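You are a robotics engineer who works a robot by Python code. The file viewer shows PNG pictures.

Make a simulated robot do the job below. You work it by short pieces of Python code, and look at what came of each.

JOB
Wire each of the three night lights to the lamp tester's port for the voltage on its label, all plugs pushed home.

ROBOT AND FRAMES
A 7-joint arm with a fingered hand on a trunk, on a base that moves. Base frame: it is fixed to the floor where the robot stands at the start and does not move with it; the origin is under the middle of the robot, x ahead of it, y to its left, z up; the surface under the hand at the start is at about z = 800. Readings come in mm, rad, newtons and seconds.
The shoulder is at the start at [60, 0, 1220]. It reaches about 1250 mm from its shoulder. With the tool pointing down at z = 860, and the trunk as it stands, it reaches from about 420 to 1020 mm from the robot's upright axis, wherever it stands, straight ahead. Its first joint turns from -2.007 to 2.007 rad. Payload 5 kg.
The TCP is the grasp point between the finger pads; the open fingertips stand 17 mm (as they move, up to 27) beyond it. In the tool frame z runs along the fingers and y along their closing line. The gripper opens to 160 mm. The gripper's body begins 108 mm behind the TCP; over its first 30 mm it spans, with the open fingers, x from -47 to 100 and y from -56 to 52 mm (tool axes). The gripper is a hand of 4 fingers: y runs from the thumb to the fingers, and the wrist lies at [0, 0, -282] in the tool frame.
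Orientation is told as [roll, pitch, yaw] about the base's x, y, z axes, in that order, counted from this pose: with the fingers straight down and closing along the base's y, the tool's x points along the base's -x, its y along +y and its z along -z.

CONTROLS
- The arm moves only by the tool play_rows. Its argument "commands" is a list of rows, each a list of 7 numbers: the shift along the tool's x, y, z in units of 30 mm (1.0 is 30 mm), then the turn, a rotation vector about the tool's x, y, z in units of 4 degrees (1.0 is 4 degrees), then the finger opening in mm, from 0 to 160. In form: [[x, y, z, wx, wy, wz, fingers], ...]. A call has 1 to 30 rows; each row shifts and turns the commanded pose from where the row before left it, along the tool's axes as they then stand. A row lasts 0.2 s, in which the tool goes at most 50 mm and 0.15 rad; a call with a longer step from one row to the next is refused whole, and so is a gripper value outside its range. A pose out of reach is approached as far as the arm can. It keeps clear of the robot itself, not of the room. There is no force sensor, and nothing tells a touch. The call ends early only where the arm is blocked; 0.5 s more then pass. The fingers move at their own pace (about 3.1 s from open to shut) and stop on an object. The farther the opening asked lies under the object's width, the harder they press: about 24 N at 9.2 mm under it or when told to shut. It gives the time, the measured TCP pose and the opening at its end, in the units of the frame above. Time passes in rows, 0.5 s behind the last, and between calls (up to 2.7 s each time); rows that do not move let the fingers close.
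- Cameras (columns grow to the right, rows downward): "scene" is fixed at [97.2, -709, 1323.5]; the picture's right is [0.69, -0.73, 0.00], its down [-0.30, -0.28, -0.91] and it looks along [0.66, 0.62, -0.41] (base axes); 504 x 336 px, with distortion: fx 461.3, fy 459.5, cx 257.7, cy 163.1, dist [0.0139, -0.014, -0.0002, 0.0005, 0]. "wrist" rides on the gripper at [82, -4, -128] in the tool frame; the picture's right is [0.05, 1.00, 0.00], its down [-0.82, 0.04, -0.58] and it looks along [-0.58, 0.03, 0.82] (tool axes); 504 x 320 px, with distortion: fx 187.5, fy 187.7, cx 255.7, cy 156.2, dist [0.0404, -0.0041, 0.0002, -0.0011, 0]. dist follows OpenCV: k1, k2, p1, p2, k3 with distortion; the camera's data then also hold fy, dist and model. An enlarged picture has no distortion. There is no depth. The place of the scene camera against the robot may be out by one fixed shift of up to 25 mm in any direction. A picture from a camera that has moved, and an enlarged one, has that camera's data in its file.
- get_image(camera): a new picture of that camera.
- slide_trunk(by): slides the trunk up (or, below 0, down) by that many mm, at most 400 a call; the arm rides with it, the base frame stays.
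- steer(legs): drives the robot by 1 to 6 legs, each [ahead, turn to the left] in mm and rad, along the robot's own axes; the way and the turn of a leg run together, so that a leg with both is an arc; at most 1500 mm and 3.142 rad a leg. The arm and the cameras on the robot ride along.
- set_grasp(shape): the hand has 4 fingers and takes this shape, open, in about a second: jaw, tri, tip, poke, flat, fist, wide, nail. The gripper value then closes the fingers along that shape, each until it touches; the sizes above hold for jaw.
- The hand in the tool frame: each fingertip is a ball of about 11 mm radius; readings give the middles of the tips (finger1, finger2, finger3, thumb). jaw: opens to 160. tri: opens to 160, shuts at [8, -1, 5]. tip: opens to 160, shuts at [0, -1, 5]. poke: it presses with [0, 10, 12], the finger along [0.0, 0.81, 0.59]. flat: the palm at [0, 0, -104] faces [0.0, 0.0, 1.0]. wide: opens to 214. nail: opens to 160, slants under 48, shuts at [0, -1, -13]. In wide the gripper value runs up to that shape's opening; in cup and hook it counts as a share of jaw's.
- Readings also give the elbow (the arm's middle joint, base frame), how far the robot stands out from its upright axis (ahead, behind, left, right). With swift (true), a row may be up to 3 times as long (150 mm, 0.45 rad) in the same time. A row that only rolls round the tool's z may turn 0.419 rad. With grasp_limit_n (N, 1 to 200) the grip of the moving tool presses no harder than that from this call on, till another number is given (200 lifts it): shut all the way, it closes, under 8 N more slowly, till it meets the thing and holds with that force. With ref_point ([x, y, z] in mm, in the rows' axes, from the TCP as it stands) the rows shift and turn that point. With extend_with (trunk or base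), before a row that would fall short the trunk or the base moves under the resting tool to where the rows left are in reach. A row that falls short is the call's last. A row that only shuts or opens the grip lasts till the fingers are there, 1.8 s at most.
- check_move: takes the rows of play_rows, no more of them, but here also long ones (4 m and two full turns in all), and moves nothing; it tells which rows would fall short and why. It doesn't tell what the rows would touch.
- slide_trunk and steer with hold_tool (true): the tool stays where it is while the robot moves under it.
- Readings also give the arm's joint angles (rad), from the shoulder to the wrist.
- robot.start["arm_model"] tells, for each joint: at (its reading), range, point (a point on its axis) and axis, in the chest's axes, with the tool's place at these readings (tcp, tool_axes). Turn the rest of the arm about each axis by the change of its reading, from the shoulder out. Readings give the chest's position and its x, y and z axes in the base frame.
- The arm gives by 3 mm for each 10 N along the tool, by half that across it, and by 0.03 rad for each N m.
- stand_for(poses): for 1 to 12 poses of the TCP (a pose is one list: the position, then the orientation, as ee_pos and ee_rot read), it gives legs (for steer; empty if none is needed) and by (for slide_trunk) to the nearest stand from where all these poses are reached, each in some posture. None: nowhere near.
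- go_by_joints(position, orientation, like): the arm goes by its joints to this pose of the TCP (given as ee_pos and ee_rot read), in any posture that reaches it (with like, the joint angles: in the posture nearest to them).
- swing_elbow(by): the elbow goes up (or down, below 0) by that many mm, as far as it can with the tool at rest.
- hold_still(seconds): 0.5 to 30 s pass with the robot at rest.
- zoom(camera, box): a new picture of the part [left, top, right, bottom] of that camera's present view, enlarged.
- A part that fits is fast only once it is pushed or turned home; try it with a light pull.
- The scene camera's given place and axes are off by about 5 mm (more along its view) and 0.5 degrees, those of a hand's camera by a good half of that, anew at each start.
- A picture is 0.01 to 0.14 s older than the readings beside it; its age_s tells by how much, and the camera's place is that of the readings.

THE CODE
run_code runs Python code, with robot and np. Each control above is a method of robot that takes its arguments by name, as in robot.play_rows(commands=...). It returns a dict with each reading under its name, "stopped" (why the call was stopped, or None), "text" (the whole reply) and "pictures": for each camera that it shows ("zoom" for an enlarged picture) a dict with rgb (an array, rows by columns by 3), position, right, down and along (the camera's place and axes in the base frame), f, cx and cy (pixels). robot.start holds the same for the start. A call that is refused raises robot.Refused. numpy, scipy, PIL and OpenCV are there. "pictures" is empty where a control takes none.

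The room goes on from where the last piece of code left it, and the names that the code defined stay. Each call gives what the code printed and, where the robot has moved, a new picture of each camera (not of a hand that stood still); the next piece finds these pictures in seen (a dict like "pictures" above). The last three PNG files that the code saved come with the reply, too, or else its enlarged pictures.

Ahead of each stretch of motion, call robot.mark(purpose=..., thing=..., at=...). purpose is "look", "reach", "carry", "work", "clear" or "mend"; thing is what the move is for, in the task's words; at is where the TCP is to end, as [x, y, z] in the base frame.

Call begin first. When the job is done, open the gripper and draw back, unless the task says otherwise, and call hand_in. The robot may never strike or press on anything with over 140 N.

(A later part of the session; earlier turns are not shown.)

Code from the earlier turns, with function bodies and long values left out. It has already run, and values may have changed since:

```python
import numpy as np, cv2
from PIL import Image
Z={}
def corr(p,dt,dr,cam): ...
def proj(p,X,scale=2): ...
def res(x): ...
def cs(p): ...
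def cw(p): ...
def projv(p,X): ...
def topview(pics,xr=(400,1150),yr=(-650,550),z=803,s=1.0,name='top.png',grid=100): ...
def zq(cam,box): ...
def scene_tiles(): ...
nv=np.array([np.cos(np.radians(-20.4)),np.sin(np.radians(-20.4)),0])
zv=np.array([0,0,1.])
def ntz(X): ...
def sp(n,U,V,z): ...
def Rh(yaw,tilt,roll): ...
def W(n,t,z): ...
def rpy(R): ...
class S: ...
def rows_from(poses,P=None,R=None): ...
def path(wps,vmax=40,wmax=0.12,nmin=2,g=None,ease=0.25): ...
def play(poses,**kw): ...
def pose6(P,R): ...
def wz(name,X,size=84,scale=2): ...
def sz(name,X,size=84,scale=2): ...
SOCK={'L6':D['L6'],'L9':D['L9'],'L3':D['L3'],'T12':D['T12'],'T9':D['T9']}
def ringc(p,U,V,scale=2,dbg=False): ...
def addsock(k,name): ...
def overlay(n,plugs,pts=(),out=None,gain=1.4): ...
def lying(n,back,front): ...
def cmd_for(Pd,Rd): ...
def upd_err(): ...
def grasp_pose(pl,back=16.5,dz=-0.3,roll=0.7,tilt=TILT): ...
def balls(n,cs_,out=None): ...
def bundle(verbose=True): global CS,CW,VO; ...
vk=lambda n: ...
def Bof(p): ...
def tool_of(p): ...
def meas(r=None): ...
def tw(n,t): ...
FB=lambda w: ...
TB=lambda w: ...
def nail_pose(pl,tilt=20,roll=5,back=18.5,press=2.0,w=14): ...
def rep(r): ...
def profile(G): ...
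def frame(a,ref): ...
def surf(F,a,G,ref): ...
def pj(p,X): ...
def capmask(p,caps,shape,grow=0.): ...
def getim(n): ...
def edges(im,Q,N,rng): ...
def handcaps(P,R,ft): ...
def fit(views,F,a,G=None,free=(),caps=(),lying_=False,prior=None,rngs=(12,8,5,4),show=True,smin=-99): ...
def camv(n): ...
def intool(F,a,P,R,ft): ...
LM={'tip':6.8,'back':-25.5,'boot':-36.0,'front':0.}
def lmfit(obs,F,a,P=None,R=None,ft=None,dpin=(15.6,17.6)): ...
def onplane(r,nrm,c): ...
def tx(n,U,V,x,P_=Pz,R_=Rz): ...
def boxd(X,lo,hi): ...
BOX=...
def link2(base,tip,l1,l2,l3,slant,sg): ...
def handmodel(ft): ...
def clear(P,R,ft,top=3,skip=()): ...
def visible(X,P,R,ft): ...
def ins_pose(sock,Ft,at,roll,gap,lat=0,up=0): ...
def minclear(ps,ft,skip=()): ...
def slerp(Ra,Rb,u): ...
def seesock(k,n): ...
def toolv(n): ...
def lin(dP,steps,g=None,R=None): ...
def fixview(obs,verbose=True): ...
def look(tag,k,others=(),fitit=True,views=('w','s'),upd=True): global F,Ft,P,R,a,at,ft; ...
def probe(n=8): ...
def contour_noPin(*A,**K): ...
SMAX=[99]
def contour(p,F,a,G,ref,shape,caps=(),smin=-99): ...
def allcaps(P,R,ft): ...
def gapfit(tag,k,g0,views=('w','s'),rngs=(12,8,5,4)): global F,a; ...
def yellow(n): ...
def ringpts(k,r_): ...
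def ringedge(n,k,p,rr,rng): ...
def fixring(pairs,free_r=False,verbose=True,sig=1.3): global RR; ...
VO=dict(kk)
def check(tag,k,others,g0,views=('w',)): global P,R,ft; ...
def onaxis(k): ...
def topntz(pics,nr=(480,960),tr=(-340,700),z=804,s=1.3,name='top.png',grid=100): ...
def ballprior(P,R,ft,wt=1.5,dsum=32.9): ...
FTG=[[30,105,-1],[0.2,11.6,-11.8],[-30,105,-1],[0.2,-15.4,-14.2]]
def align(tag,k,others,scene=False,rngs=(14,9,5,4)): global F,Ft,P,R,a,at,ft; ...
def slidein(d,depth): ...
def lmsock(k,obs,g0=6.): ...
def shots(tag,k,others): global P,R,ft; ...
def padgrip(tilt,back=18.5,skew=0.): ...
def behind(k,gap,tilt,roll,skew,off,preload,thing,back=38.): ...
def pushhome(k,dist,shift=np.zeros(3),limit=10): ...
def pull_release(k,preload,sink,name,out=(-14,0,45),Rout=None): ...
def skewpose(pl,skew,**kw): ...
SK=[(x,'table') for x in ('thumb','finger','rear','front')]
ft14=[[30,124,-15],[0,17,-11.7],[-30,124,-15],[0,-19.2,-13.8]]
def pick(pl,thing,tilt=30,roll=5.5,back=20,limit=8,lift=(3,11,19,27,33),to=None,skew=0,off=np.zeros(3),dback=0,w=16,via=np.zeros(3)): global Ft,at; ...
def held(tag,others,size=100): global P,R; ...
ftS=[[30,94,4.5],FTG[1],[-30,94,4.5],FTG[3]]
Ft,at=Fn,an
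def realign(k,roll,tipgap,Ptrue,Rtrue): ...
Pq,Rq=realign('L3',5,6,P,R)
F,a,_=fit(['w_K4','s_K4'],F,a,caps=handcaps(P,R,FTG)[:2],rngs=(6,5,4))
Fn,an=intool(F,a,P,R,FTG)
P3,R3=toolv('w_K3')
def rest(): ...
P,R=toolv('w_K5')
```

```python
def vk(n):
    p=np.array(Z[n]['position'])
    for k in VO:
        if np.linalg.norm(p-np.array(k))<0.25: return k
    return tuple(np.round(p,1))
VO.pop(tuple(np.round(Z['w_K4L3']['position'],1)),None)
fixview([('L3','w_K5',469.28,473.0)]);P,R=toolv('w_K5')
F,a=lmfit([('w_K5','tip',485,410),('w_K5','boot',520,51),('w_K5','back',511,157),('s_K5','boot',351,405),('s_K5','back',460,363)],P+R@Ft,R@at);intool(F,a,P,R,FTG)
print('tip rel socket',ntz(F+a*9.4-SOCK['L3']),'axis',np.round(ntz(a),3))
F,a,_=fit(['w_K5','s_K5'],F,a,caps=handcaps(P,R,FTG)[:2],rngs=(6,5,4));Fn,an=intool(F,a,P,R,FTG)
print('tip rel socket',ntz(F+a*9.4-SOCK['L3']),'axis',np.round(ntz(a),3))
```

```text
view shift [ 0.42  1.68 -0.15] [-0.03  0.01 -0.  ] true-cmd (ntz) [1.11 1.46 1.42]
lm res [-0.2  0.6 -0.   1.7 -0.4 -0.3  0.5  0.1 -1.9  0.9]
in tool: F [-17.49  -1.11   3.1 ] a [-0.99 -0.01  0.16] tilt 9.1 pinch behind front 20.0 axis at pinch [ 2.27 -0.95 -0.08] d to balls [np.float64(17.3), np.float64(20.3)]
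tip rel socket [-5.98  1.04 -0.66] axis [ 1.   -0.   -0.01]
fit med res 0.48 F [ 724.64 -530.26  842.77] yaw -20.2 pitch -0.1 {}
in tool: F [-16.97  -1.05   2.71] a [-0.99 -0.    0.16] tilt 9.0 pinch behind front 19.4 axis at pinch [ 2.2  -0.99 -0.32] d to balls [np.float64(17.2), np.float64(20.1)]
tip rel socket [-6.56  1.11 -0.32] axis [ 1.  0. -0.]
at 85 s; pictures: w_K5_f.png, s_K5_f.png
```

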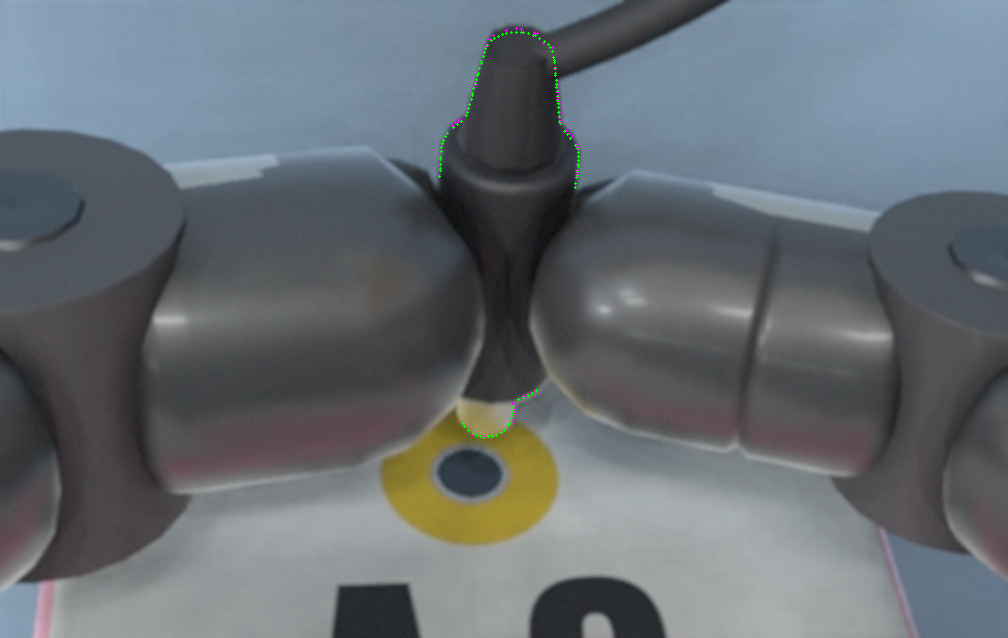

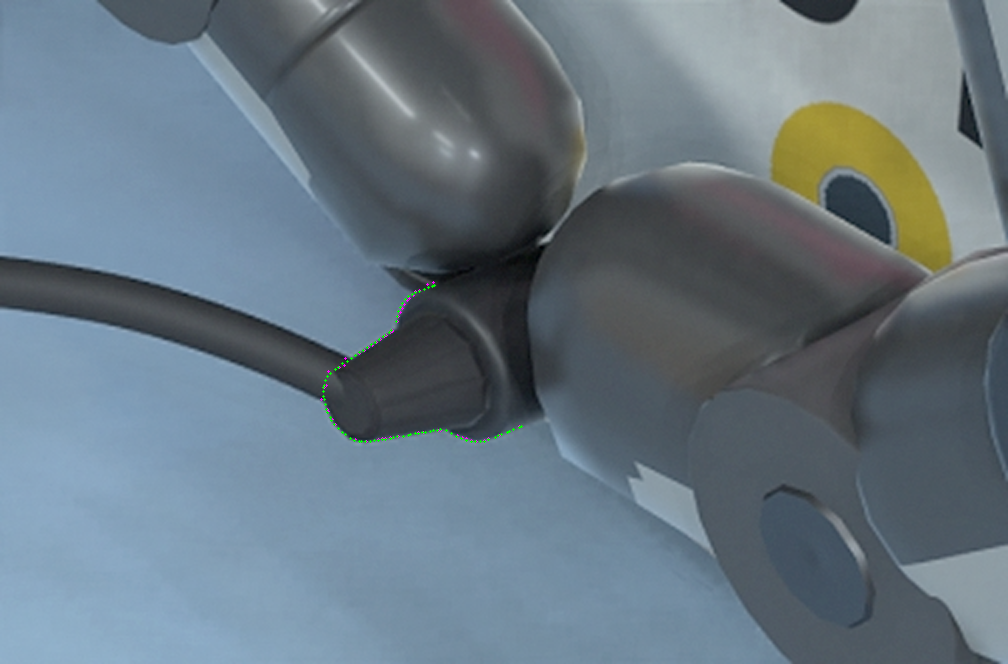

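```python
Ft,at=Fn,an
def stab(d,depth=10.0,lift=0.7):
    P_=S.P.copy();c=W(0,-d[1],-d[2]);L=-d[0]
    ns=([L*.3,L*.62] if L>11 else [])+[max(L-4,1.5),L-1,L+1.5]
    ps=[(P_+nv*n_+c*min(1,(i+1)/(len(ns)-1.5)),S.R,0) for i,n_ in enumerate(ns)]
    for u in (.35,.7,1,1,1): ps.append((P_+c+nv*(L+1.5+(depth-1.5)*u)+zv*lift*u,S.R,0))
    return ps
robot.mark(purpose='work',thing='black plug into the 3V lamp',at=[float(v) for v in S.P+nv*13])
r=play(stab([-6.5,1.1,-0.35]),grasp_limit_n=24)
rest();shots('K6','L3',('L9',));sz('s_K6',SOCK['L3']-nv*22,size=50);
```

```text
t 87.1 pos [ 725.01 -530.45  842.67] err [2.62 0.7  0.12] (tool [-2.2   1.56  0.36] ) roterr [-0.02  0.    0.15] w 0.3
 tips tool [ -0.2   5.7 -14.1] [ -0.6 -10.9 -14.9] world [ 724.69 -525.63  857.09] [ 719.28 -541.33  856.45] spare [29.2 95.2  4.7] [-29.6  93.9   5.3] z 842.1 850.3
 q [1.018, 1.162, 0.534, 1.271, -0.522, 0.73, -1.639] elbow [327.6, -393.9, 1386.4]
ring pts [('L3', 0), ('L9', 0)] r 8.93 shift [0. 0. 0.] true-cmd [2.21 1.57 0.12]
at 87 s; pictures: scene, wrist, w_K6.png, w_K6z.png, s_K6.png
```

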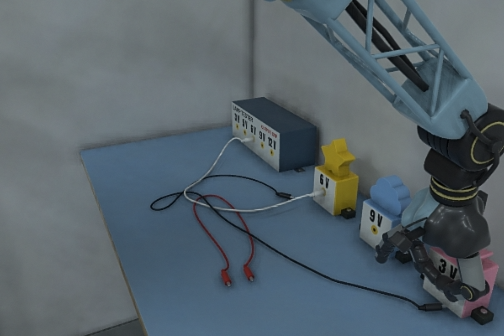

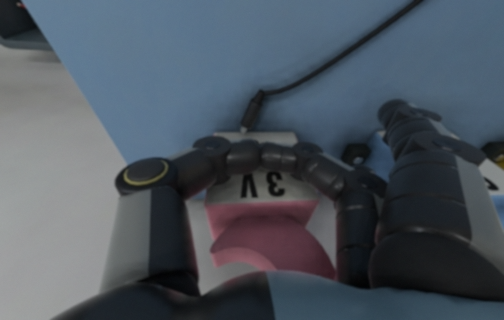

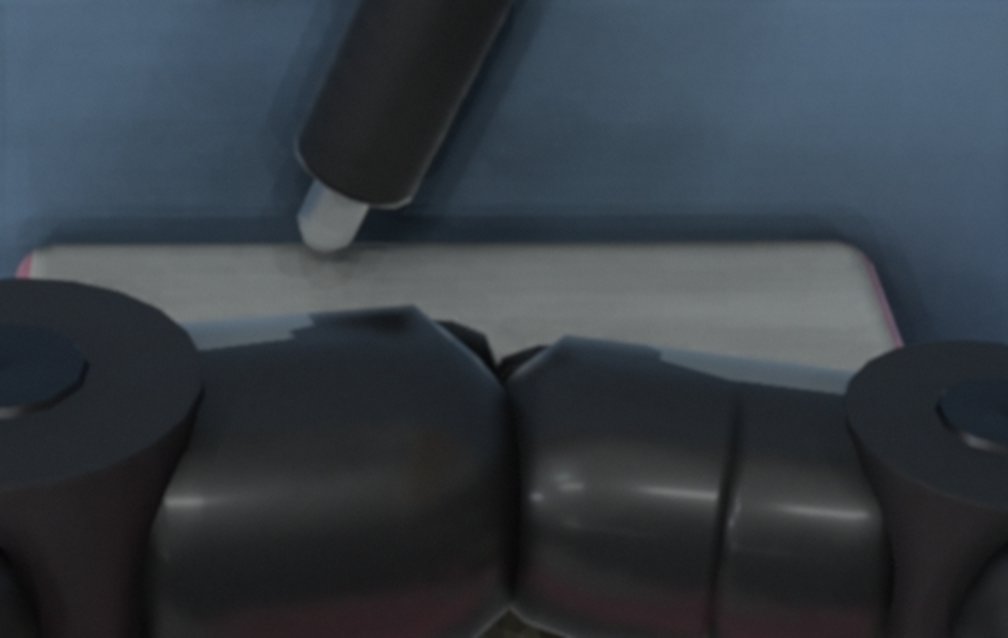

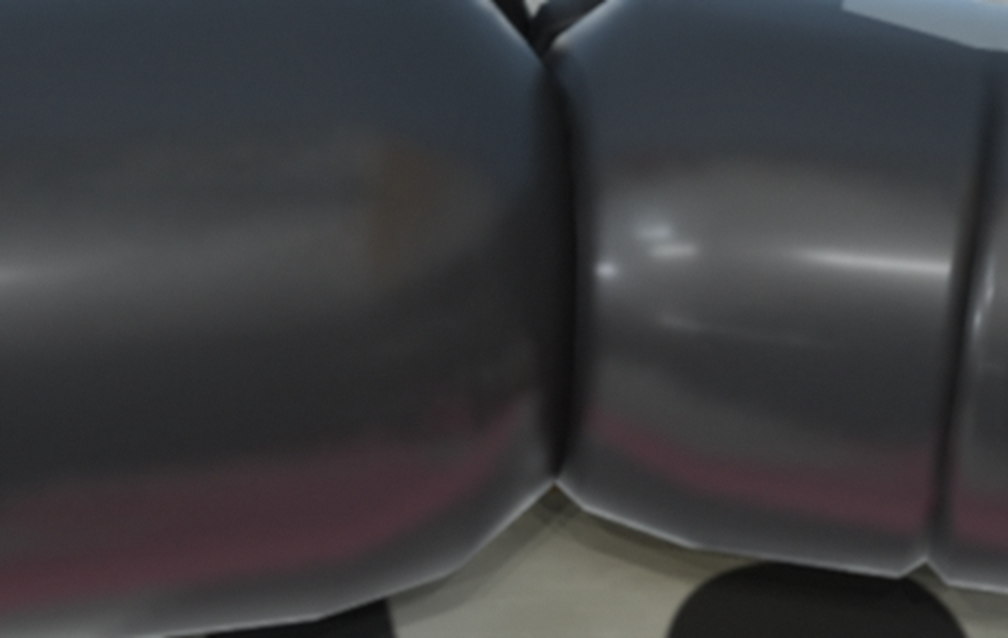

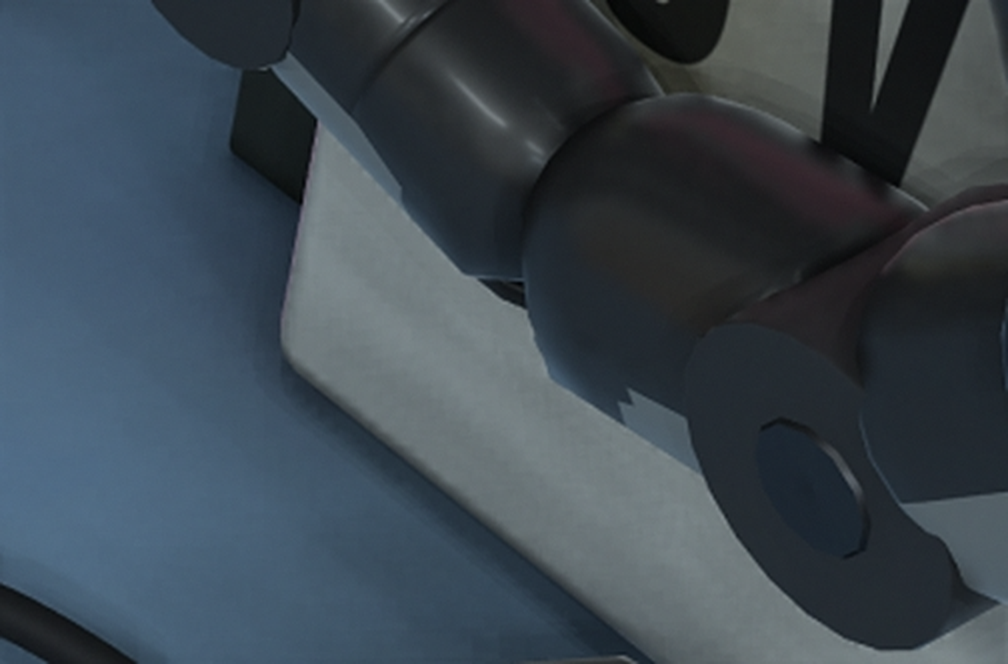

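```python
wz('w_K7',W(855,-255,807),size=84);sz('s_K7',W(850,-250,807),size=50)
VO[vk('w_K7')]=np.zeros(6)
```

```text
at 87 s; pictures: w_K7.png, s_K7.png
```

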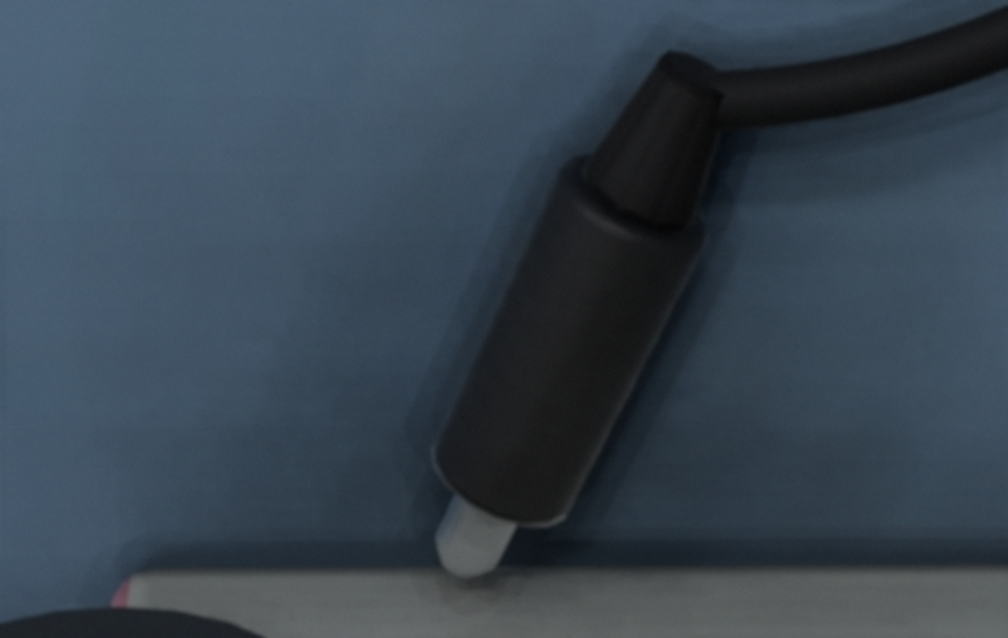

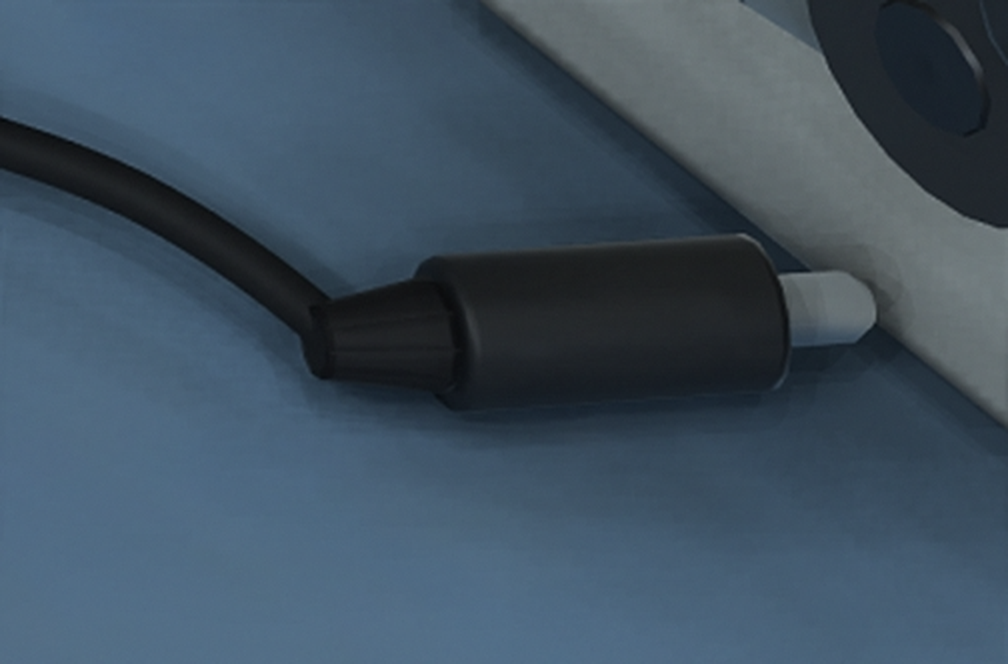

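```python
import inspect
print(BOX, SK, LM)
print(S.P, ntz(S.P), S.R, S.g, S.last['fingertips'], FTG, ft14)
```

```text
{'table': ([400, -700, 700], [1005, 675, 801.2]), 'tester': ([878.7, 296, 800], [992, 594, 908.5]), 'wallL': ([300, 680, 0], [1100, 800, 2000]), 'wallB': ([1002, -900, 0], [1100, 800, 2000]), 'L6': ([878.7, np.float64(52.84956114906868), 800], [941, np.float64(134.84956114906868), 885.5]), 'L6fig': ([895.5, np.float64(49.84956114906868), 885], [925, np.float64(137.84956114906868), 935]), 'L6top': ([895.5, np.float64(68.84956114906868), 885], [925, np.float64(118.84956114906868), 960]), 'L6lug': ([897, np.float64(26.849561149068677), 800], [923, np.float64(160.84956114906868), 818]), 'L9': ([878.7, np.float64(-116.98750930133406), 800], [941, np.float64(-34.98750930133406), 885.5]), 'L9fig': ([895.5, np.float64(-119.98750930133406), 885], [925, np.float64(-31.987509301334057), 935]), 'L9top': ([895.5, np.float64(-100.98750930133406), 885], [925, np.float64(-50.98750930133406), 945]), 'L9lug': ([897, np.float64(-142.98750930133406), 800], [923, np.float64(-8.987509301334057), 818]), 'L3': ([878.7, np.float64(-286.65553191135325), 800], [941, np.float64(-204.65553191135328), 885.5]), 'L3fig': ([895.5, np.float64(-289.65553191135325), 885], [925, np.float64(-201.65553191135328), 935]), 'L3top': ([895.5, np.float64(-270.65553191135325), 885], [925, np.float64(-220.65553191135328), 966]), 'L3lug': ([897, np.float64(-312.65553191135325), 800], [923, np.float64(-178.65553191135328), 818]), 'plugL6': ([843, 88, 837], [880, 100, 849]), 'plugT6': ([843, 438, 837], [880, 451, 849])} [('thumb', 'table'), ('finger', 'table'), ('rear', 'table'), ('front', 'table')] {'tip': 6.8, 'back': -25.5, 'boot': -36.0, 'front': 0.0}
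[ 722.38 -531.16  842.55] [ 862.22 -246.04  842.55] [[-0.92  0.34  0.17]
 [ 0.35  0.94  0.03]
 [-0.15  0.09 -0.98]] 0 [[29.2, 95.2, 4.7], [-0.2, 5.7, -14.1], [-29.6, 93.9, 5.3], [-0.6, -10.9, -14.9]] [[30, 105, -1], [0.2, 11.6, -11.8], [-30, 105, -1], [0.2, -15.4, -14.2]] [[30, 124, -15], [0, 17, -11.7], [-30, 124, -15], [0, -19.2, -13.8]]
at 87 s; pictures: none, as the robot has not moved
```

```python
Image.fromarray(robot.get_image(camera='scene')['pictures']['scene']['rgb']).resize((1008,672),Image.BICUBIC).save('sc.png')
Image.fromarray(robot.get_image(camera='wrist')['pictures']['wrist']['rgb']).resize((1008,640),Image.BICUBIC).save('wr.png')
Image.fromarray(Z['w_K7']['rgb']).resize((1008,640),Image.BICUBIC).save('k7.png')
```

```text
(n, plugs, pts=(), out=None, gain=1.4)
at 87 s; pictures: sc.png, wr.png, k7.png
```

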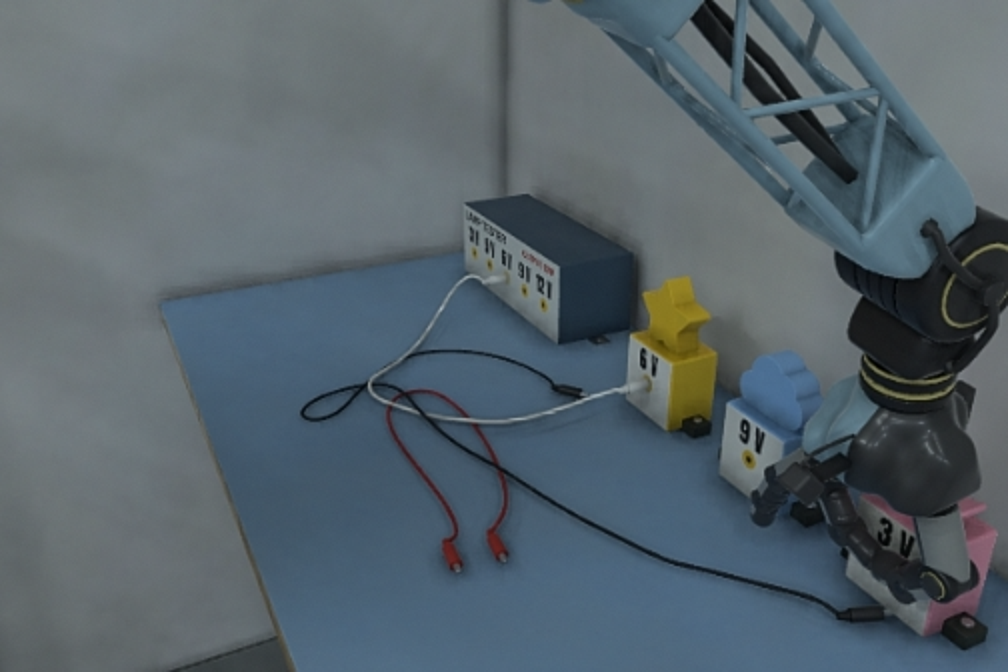

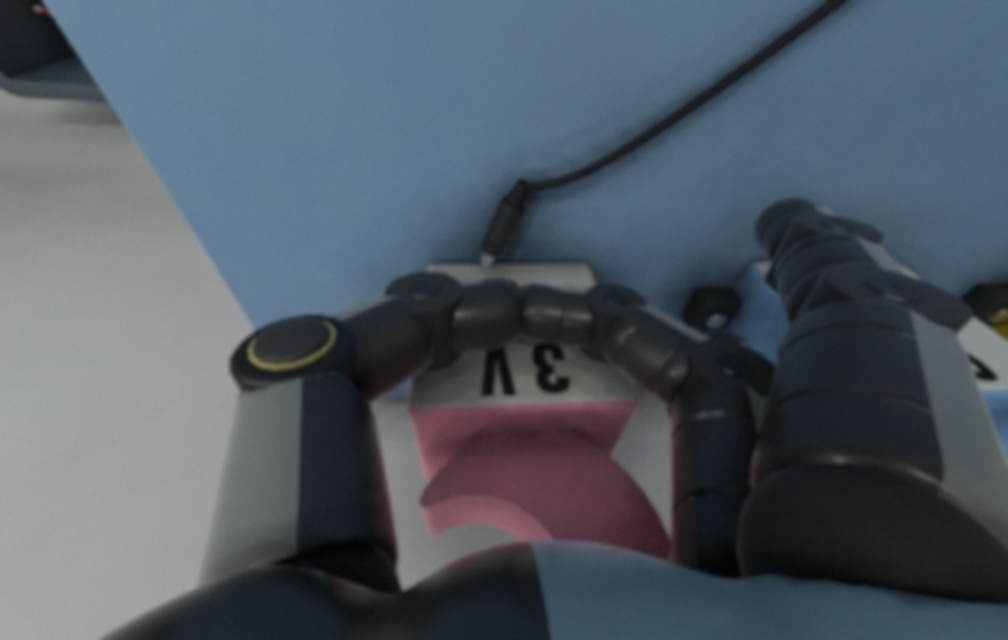

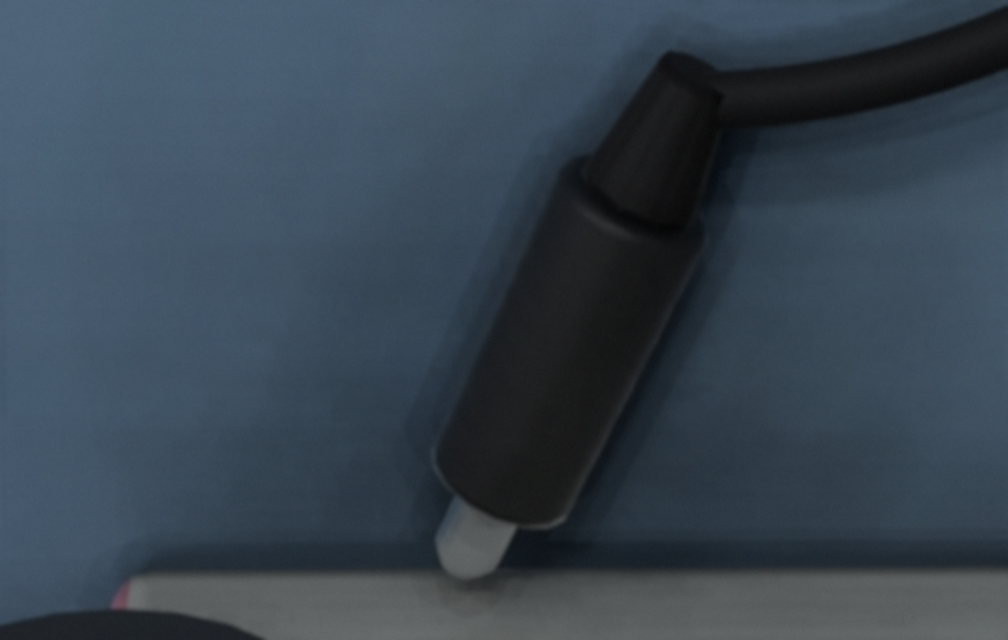

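```python
pl=lying('w_K7',(638,195),(500,485))
pl2=lying('s_K7',(447,333),(760,312))
SMAX[0]=99
F,a,_=fit(['w_K7','s_K7'],pl[0],pl[1])
print(ntz(F),ntz(a), 'tip',ntz(F+a*9.4))
F1,a1,_=fit(['w_K7'],pl[0],pl[1],lying_=True);print(ntz(F1),ntz(a1),ntz(F1+a1*9.4))
P,R=toolv('w_K7');print('true-cmd',ntz(P-S.P))
F2,a2,_=fit(['s_K7'],pl2[0],pl2[1],lying_=True);print(ntz(F2),ntz(a2))
```

```text
len 26.9 yaw -40.9 mid [ 715.96 -533.59  807.  ] [ 857.05 -250.57  807.  ]
len 25.6 yaw -41.4 mid [ 716.41 -534.08  807.  ] [ 857.64 -250.87  807.  ]
fit med res 0.84 F [ 725.9  -542.18  806.88] yaw -41.1 pitch -0.1 {}
[ 869.36 -255.15  806.88] [ 0.94 -0.35 -0.  ] tip [ 878.15 -258.47  806.88]
fit med res 0.39 F [ 725.58 -542.    807.05] yaw -41.3 pitch 0.4 {}
[ 869.   -255.09  807.05] [ 0.93 -0.36  0.01] [ 877.78 -258.44  807.11]
true-cmd [2.21 1.57 0.12]
fit med res 0.55 F [ 725.83 -542.33  806.97] yaw -41.6 pitch 0.2 {}
[ 869.35 -255.32  806.97] [ 0.93 -0.36  0.  ]
at 87 s; pictures: w_K7_f.png, s_K7_f.png
```

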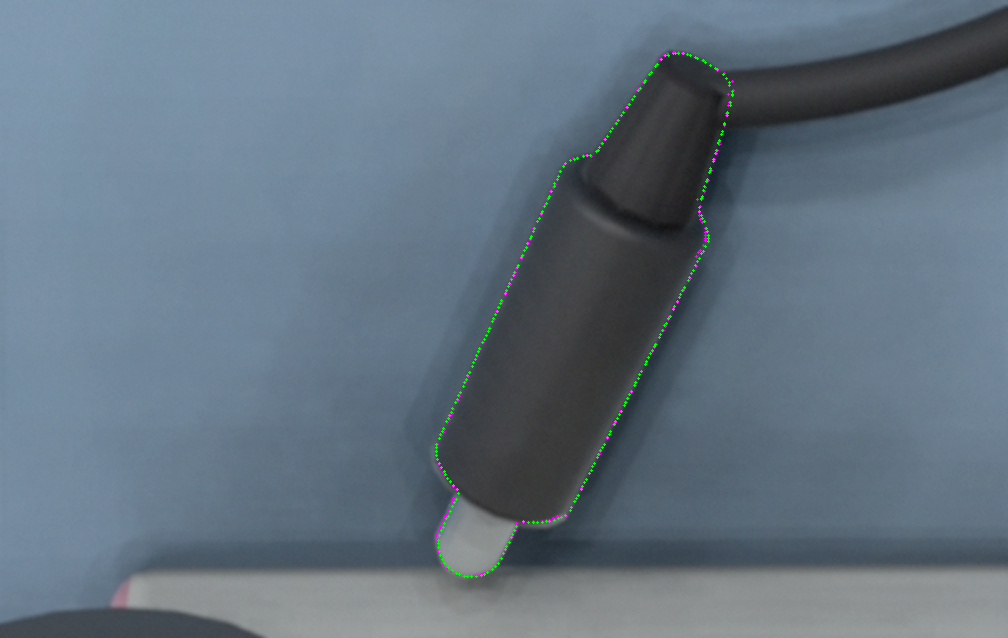

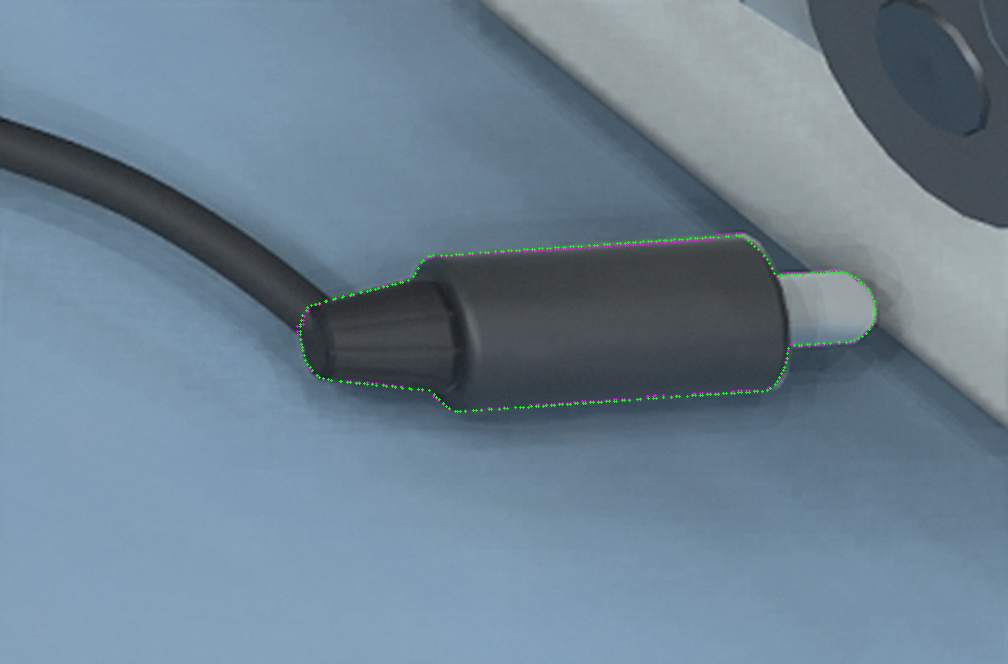

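```python
K2=(np.array([725.8,-542.2,807.]),np.array([np.cos(np.radians(-41.3)),np.sin(np.radians(-41.3)),0]))
for tilt in (18,24):
  for roll in (2,5):
    for skew in (0,6,12,18):
        Pd,Rd=skewpose(K2,skew,tilt=tilt,roll=roll,back=20,press=2.5)
        print(tilt,roll,skew,ntz(Pd).round(1),clear(Pd,Rd,ft14,4,SK[:2]),'|',clear(Pd,Rd,FTG,2,SK[:2]))
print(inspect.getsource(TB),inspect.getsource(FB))
```

```text
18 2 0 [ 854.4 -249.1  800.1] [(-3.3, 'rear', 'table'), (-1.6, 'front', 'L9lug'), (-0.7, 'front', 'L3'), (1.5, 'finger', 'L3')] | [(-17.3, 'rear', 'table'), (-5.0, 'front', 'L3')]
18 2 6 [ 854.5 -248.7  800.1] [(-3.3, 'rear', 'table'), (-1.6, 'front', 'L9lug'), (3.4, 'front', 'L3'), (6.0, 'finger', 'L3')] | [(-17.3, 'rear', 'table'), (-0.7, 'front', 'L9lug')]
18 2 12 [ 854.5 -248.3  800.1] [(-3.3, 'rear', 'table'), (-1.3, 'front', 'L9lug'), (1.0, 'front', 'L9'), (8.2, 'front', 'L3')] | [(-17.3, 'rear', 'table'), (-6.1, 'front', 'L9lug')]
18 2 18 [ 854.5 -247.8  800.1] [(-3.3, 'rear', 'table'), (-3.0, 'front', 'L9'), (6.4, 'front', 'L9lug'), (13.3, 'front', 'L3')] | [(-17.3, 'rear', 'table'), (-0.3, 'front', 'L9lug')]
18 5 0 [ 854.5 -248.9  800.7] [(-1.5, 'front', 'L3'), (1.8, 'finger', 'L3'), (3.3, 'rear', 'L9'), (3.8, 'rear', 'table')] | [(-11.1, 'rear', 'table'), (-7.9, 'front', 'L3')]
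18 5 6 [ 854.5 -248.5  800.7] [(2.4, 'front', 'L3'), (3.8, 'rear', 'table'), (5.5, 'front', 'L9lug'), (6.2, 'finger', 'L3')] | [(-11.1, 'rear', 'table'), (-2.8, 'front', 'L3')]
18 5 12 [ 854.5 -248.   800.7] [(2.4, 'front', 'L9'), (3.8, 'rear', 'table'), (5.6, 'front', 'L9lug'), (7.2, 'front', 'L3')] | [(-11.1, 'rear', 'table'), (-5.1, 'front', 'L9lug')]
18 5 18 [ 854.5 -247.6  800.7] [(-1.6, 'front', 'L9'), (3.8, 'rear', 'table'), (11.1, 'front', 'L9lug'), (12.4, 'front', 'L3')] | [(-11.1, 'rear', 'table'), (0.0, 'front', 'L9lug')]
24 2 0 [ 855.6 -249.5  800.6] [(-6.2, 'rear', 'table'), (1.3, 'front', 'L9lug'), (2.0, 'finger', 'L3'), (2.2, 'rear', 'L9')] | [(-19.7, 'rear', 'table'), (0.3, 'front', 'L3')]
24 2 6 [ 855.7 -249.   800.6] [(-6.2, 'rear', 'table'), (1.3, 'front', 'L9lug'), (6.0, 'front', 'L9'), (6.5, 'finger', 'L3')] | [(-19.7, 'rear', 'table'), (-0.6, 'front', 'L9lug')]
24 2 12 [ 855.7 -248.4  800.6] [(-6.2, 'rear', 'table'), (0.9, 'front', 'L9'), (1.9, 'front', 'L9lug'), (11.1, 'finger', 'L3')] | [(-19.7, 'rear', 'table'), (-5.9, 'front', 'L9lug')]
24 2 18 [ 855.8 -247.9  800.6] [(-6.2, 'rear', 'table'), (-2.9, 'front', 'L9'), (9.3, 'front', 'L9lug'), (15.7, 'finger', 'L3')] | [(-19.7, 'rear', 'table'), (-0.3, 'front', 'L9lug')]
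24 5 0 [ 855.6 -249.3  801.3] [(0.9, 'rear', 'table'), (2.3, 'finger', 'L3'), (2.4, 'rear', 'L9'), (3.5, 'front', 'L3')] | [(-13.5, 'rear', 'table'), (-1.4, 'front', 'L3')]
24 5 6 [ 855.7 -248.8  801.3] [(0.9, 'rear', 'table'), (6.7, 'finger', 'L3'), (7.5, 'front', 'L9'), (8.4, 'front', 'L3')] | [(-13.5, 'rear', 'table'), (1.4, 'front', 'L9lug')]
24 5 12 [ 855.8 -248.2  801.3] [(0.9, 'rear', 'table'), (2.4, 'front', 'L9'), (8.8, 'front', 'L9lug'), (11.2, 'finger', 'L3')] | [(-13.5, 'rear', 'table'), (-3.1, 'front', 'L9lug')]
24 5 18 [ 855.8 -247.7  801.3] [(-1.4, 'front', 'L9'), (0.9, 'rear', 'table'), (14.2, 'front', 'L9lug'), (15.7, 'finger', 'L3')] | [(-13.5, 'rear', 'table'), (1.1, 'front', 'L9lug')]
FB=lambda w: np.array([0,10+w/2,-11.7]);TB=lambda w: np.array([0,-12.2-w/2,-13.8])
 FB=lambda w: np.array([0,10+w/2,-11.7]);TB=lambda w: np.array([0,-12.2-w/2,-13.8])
at 87 s; pictures: none, as the robot has not moved
```

```python
def guess(tilt,back=20,drop=10):
    th=np.radians(tilt-drop);at=np.array([-np.cos(th),0.003,np.sin(th)]);return np.array([0.2,-1.5,-13])+np.array([np.sin(th),0,np.cos(th)])*9.8+at*(back-0.7),at
off=W(2.0,1.4,0.1)
Pd,Rd=skewpose(K2,6,tilt=20,roll=3.5,back=20,press=3)
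print(ntz(Pd),clear(Pd,Rd,ft14,5,SK[:2]))
Pc=Pd-off
ps=path([(S.P+W(-9,-1,-4),slerp(S.R,Rd,.5)),(Pc+W(-1.5,0,16),Rd),(Pc,Rd)],vmax=11,wmax=0.08,g=16)
for p,R_,g in ps: print(ntz(p+off).round(1),clear(p+off,R_,ft14,3,SK[:2]))
Ft,at=guess(20)
Pq,Rq=ins_pose(SOCK['L3'],Ft,at,5,9.4+13)
print(ntz(Pq),clear(Pq,Rq,FTG,3))
```

```text
[ 854.91 -248.66  800.07] [(-1.2, 'rear', 'table'), (2.5, 'front', 'L9lug'), (5.0, 'front', 'L3'), (6.2, 'finger', 'L3'), (6.8, 'front', 'L9')]
[ 862.7 -244.7  842.6] [(-5.4, 'front', 'L9'), (0.4, 'front', 'L9fig'), (4.8, 'palm', 'L3top')]
[ 858.7 -245.   841.5] [(-3.9, 'front', 'L9'), (1.8, 'front', 'L9fig'), (7.9, 'finger', 'L3')]
[ 855.3 -245.6  838.8] [(-1.3, 'front', 'L9'), (4.7, 'front', 'L9fig'), (9.6, 'finger', 'L3')]
[ 854.  -246.8  832.3] [(2.1, 'front', 'L9'), (9.1, 'finger', 'L3'), (10.6, 'front', 'L9fig')]
[ 853.4 -248.2  821.9] [(5.8, 'front', 'L9'), (8.0, 'finger', 'L3'), (16.1, 'front', 'L3')]
[ 853.6 -248.8  810.9] [(7.0, 'front', 'L9'), (7.5, 'finger', 'L3'), (9.6, 'rear', 'table')]
[ 854.5 -248.8  802.8] [(1.5, 'rear', 'table'), (5.1, 'front', 'L9lug'), (5.8, 'front', 'L3')]
[ 854.9 -248.7  800.1] [(-1.2, 'rear', 'table'), (2.5, 'front', 'L9lug'), (5.0, 'front', 'L3')]
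[ 840.75 -243.74  840.25] [(12.7, 'front', 'L9'), (25.9, 'front', 'L3'), (26.8, 'thumb', 'L3')]
at 87 s; pictures: none, as the robot has not moved
```

```python
ps=path([(S.P+W(-15,-3,-4),slerp(S.R,Rd,.35)),(Pc+W(-3,0,15),Rd),(Pc,Rd)],vmax=11,wmax=0.08,g=16)
ps=[(p,R_,0 if i<2 else 16) for i,(p,R_,g) in enumerate(ps)]
ftnow=S.last['fingertips']
for p,R_,g in ps: print(ntz(p+off).round(1),g,clear(p+off,R_,ft14 if g else ftnow,3,SK[:2]))
ok=min(clear(p+off,R_,ft14 if g else ftnow,1,SK)[0][0] for p,R_,g in ps)
print(ok)
if ok>1.5:
    robot.mark(purpose='mend',thing='black plug that slipped out in front of the 3 V lamp',at=[float(v) for v in Pd])
    r=play(ps+[(Pc,Rd,16),(Pc,Rd,0)],grasp_limit_n=8)
    print(r['fingertips'])
    robot.mark(purpose='carry',thing='black plug to the 3 V lamp socket',at=[float(v) for v in Pq])
    ps=[(Pc+W(-1,0,3),Rd,0),(Pc+W(-4,0,10),Rd,0)];S0=S.P.copy();S.P=ps[-1][0]
    ps+=path([(Pc+W(-10,1.5,24),slerp(Rd,Rq,.35)),(Pq-off,Rq)],vmax=9,wmax=0.07,g=0,ease=0.15);S.P=S0
    r=play(ps);print(r['fingertips']);rest()
    held('K8',['L3','L9'])
```

```text
[ 862.1 -245.1  842.5] 0 [(4.5, 'thumb', 'L3'), (4.9, 'palm', 'L3top'), (5.0, 'front', 'L3fig')]
[ 855.6 -246.3  841.6] 0 [(10.0, 'front', 'L3fig'), (12.2, 'finger', 'L3'), (12.3, 'thumb', 'L3')]
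[ 849.2 -247.6  838.6] 16 [(-0.4, 'front', 'L9'), (9.0, 'front', 'L9fig'), (16.6, 'finger', 'L3')]
[ 849.5 -247.8  833.9] 16 [(1.6, 'front', 'L9'), (10.8, 'front', 'L9fig'), (14.7, 'finger', 'L3')]
[ 850.3 -248.1  827.5] 16 [(4.0, 'front', 'L9'), (12.4, 'finger', 'L3'), (15.4, 'front', 'L9fig')]
[ 851.5 -248.6  818.2] 16 [(6.5, 'front', 'L9'), (9.8, 'finger', 'L3'), (14.5, 'front', 'L3')]
[ 853.  -248.7  808.6] 16 [(6.9, 'front', 'L9'), (7.3, 'rear', 'table'), (8.1, 'finger', 'L3')]
[ 854.4 -248.7  802.2] 16 [(0.9, 'rear', 'table'), (4.6, 'front', 'L9lug'), (5.8, 'front', 'L3')]
[ 854.9 -248.7  800.1] 16 [(-1.2, 'rear', 'table'), (2.5, 'front', 'L9lug'), (5.0, 'front', 'L3')]
-0.4
at 87 s; pictures: none, as the robot has not moved
```

```python
ps=path([(S.P+W(-16,-3,-4),slerp(S.R,Rd,.35)),(Pc+W(-4,0,15),Rd),(Pc,Rd)],vmax=10,wmax=0.08,g=16)
ps=[(p,R_,0 if ntz(p)[2]>836 else 16) for i,(p,R_,g) in enumerate(ps)]
for p,R_,g in ps: print(ntz(p+off).round(1),g,clear(p+off,R_,ft14 if g else ftnow,2,SK[:2]))
ok=min(clear(p+off,R_,ft14 if g else ftnow,1,SK)[0][0] for p,R_,g in ps)
print(ok)
if ok>1.5:
    robot.mark(purpose='mend',thing='black plug that slipped out in front of the 3 V lamp',at=[float(v) for v in Pd])
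    r=play(ps+[(Pc,Rd,16),(Pc,Rd,0)],grasp_limit_n=8)
    print(r['fingertips'])
    robot.mark(purpose='carry',thing='black plug to the 3 V lamp socket',at=[float(v) for v in Pq])
    ps=[(Pc+W(-1,0,3),Rd,0),(Pc+W(-4,0,10),Rd,0)];S0=S.P.copy();S.P=ps[-1][0]
    ps+=path([(Pc+W(-10,1.5,24),slerp(Rd,Rq,.35)),(Pq-off,Rq)],vmax=9,wmax=0.07,g=0,ease=0.15);S.P=S0
    r=play(ps);print(r['fingertips']);rest()
    held('K8',['L3','L9'])
```

```text
[ 862.1 -245.   842.6] 0 [(4.4, 'thumb', 'L3'), (4.8, 'palm', 'L3top')]
[ 855.8 -246.2  841.9] 0 [(10.0, 'front', 'L3fig'), (11.9, 'thumb', 'L3')]
[ 848.3 -247.6  839. ] 0 [(13.3, 'front', 'L3'), (14.9, 'front', 'L3fig')]
[ 848.5 -247.8  834. ] 16 [(1.5, 'front', 'L9'), (11.1, 'front', 'L9fig')]
[ 849.3 -248.1  826.9] 16 [(4.1, 'front', 'L9'), (13.3, 'finger', 'L3')]
[ 850.5 -248.6  817.5] 16 [(6.6, 'front', 'L9'), (10.7, 'finger', 'L3')]
[ 852.4 -248.8  808.2] 16 [(6.9, 'front', 'L9'), (6.9, 'rear', 'table')]
[ 854.3 -248.7  802.1] 16 [(0.8, 'rear', 'table'), (4.5, 'front', 'L9lug')]
[ 854.9 -248.7  800.1] 16 [(-1.2, 'rear', 'table'), (2.5, 'front', 'L9lug')]
1.5
at 87 s; pictures: none, as the robot has not moved
```

```python
ps=[(p,R_,0 if ntz(p)[2]>836 else 6 if ntz(p)[2]>830 else 16) for i,(p,R_,g) in enumerate(ps)]
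robot.mark(purpose='mend',thing='black plug that slipped out in front of the 3 V lamp',at=[float(v) for v in Pd])
r=play(ps+[(Pc,Rd,16),(Pc,Rd,0)],grasp_limit_n=8)
print(r['fingertips'])
robot.mark(purpose='carry',thing='black plug to the 3 V lamp socket',at=[float(v) for v in Pq])
ps=[(Pc+W(-1,0,3),Rd,0),(Pc+W(-4,0,10),Rd,0)];S0=S.P.copy();S.P=ps[-1][0]
ps+=path([(Pc+W(-10,1.5,24),slerp(Rd,Rq,.35)),(Pq-off,Rq)],vmax=9,wmax=0.07,g=0,ease=0.15);S.P=S0
r=play(ps);print(r['fingertips']);rest()
held('K8',['L3','L9'])
```

```text
t 90.5 pos [ 715.19 -530.15  800.92] err [2.94 1.53 0.94] (tool [-1.75  2.97 -0.17] ) roterr [0.34 0.04 0.24] w 6.0
 tips tool [ -0.4  12.6 -12.1] [ -0.2 -16.9 -14.4] world [ 718.69 -518.27  813.24] [ 701.41 -542.28  813.4 ] spare [ 29.8 119.5 -11.4] [-30.3 112.   -4.3] z 809.4 822.5
 q [0.929, 1.1, 0.323, 1.484, -0.538, 0.29, -1.297] elbow [348.5, -361.8, 1409.6]
[[29.8, 119.5, -11.4], [-0.4, 12.6, -12.1], [-30.3, 112.0, -4.3], [-0.2, -16.9, -14.4]]
t 92.6 pos [ 704.22 -521.91  838.33] err [ 3.52  0.22 -1.82] (tool [-2.83  1.27  2.47] ) roterr [ 0.05 -0.14  0.01] w 3.3
 tips tool [ -0.3  11.6 -11. ] [  0.4 -15.2 -14.1] world [ 706.4  -511.43  850.2 ] [ 695.79 -536.23  850.74] spare [30.5 94.7  4.4] [-29.9  95.1   4.8] z 837.1 847.3
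 q [1.054, 1.127, 0.543, 1.374, -0.555, 0.653, -1.599] elbow [309.6, -395.4, 1400.5]
[[30.5, 94.7, 4.4], [-0.3, 11.6, -11.0], [-29.9, 95.1, 4.8], [0.4, -15.2, -14.1]]
ring pts [('L3', 90), ('L9', 0)] r 8.93 shift [ 0.13  1.16 -0.69] true-cmd [ 3.58  1.47 -0.46]
at 93 s; pictures: scene, wrist, s_K8.png, w_K8_o.png, s_K8_o.png
```

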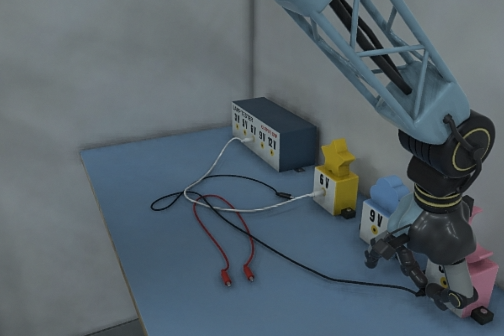

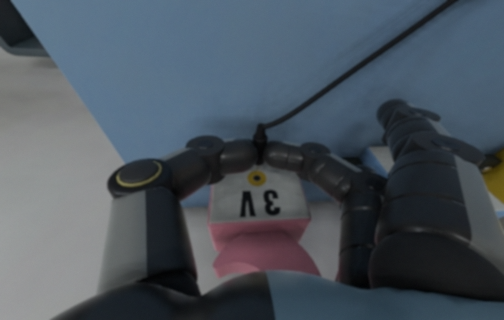

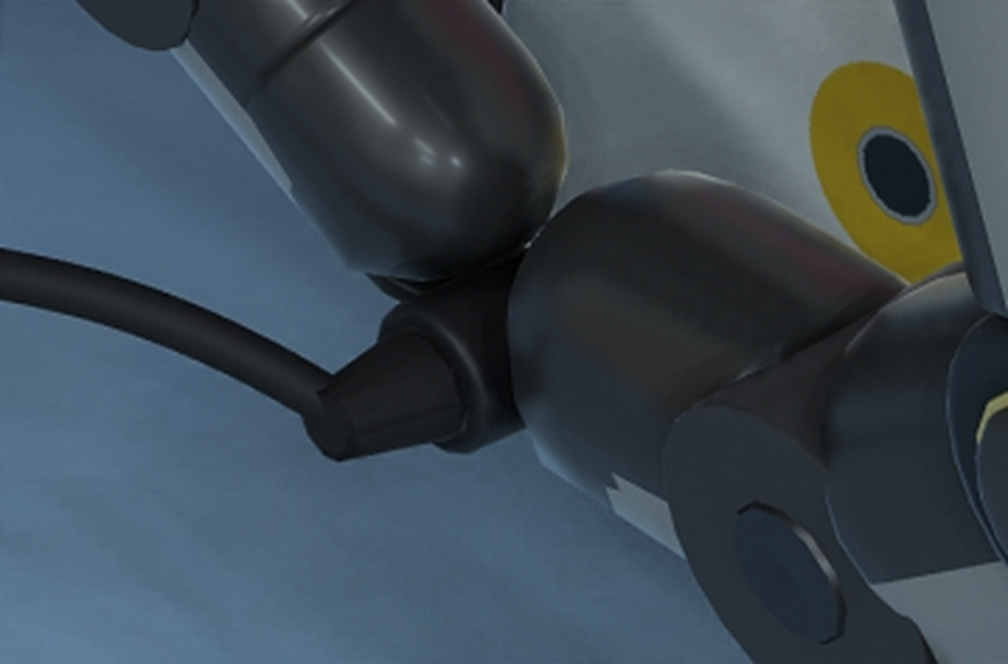

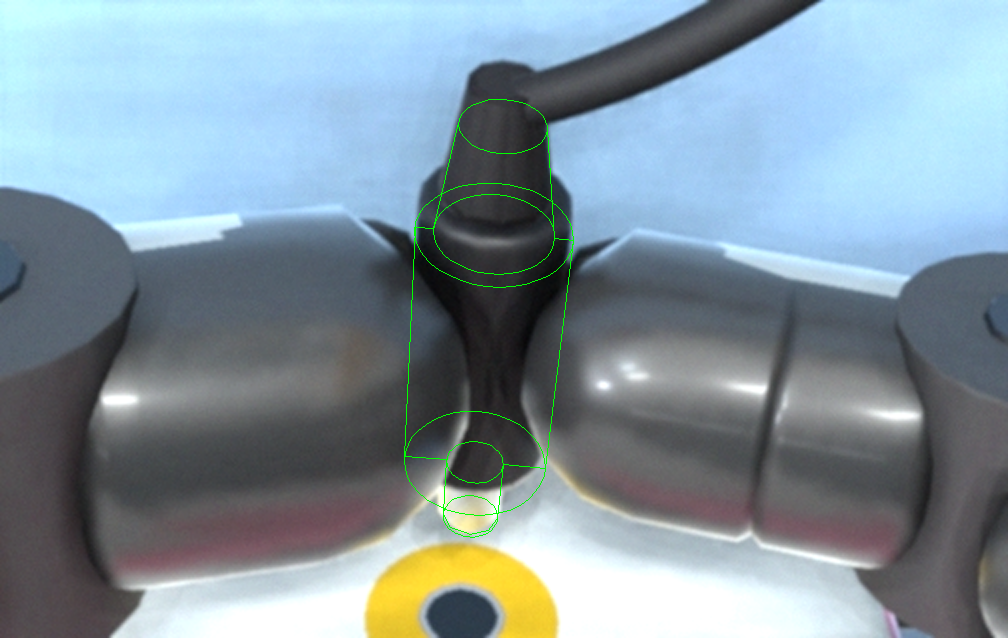

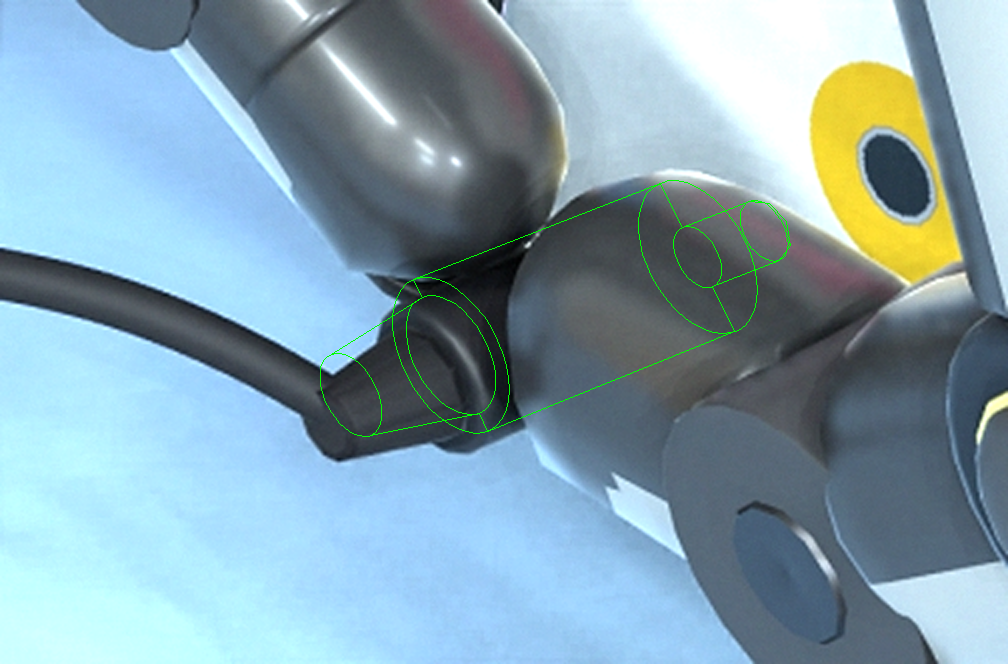

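```python
ft=S.last['fingertips'];P,R=toolv('w_K8')
obs=[('w_K8','boot',503,82),('w_K8','back',497,208),('w_K8','tip',470,508),('s_K8','boot',330,430),('s_K8','back',440,378)]
F,a=lmfit(obs,P+R@Ft,R@at);intool(F,a,P,R,FTG)
SMAX[0]=99
F,a,_=fit(['w_K8','s_K8'],F,a,caps=allcaps(P,R,FTG),rngs=(9,6,4))
Fn,an=intool(F,a,P,R,FTG);print(ntz(F+a*9.4-SOCK['L3']),ntz(a))
```

```text
lm res [ 0.5  1.8 -0.9 -1.   0.2  0.6  0.3 -0.2 -1.4  1. ]
in tool: F [-16.31  -1.44   0.3 ] a [-1.    0.    0.09] tilt 5.4 pinch behind front 17.7 axis at pinch [ 1.3  -1.47 -1.36] d to balls [np.float64(16.8), np.float64(19.0)]
fit med res 0.55 F [ 718.44 -529.07  841.94] yaw -21.0 pitch 3.5 {}
in tool: F [-15.66  -1.54   0.36] a [-0.99 -0.    0.12] tilt 6.6 pinch behind front 17.3 axis at pinch [ 1.52 -1.51 -1.64] d to balls [np.float64(16.6), np.float64(18.8)]
[-12.81  -0.06  -0.57] [ 1.   -0.01  0.06]
at 93 s; pictures: w_K8_f.png, s_K8_f.png
```

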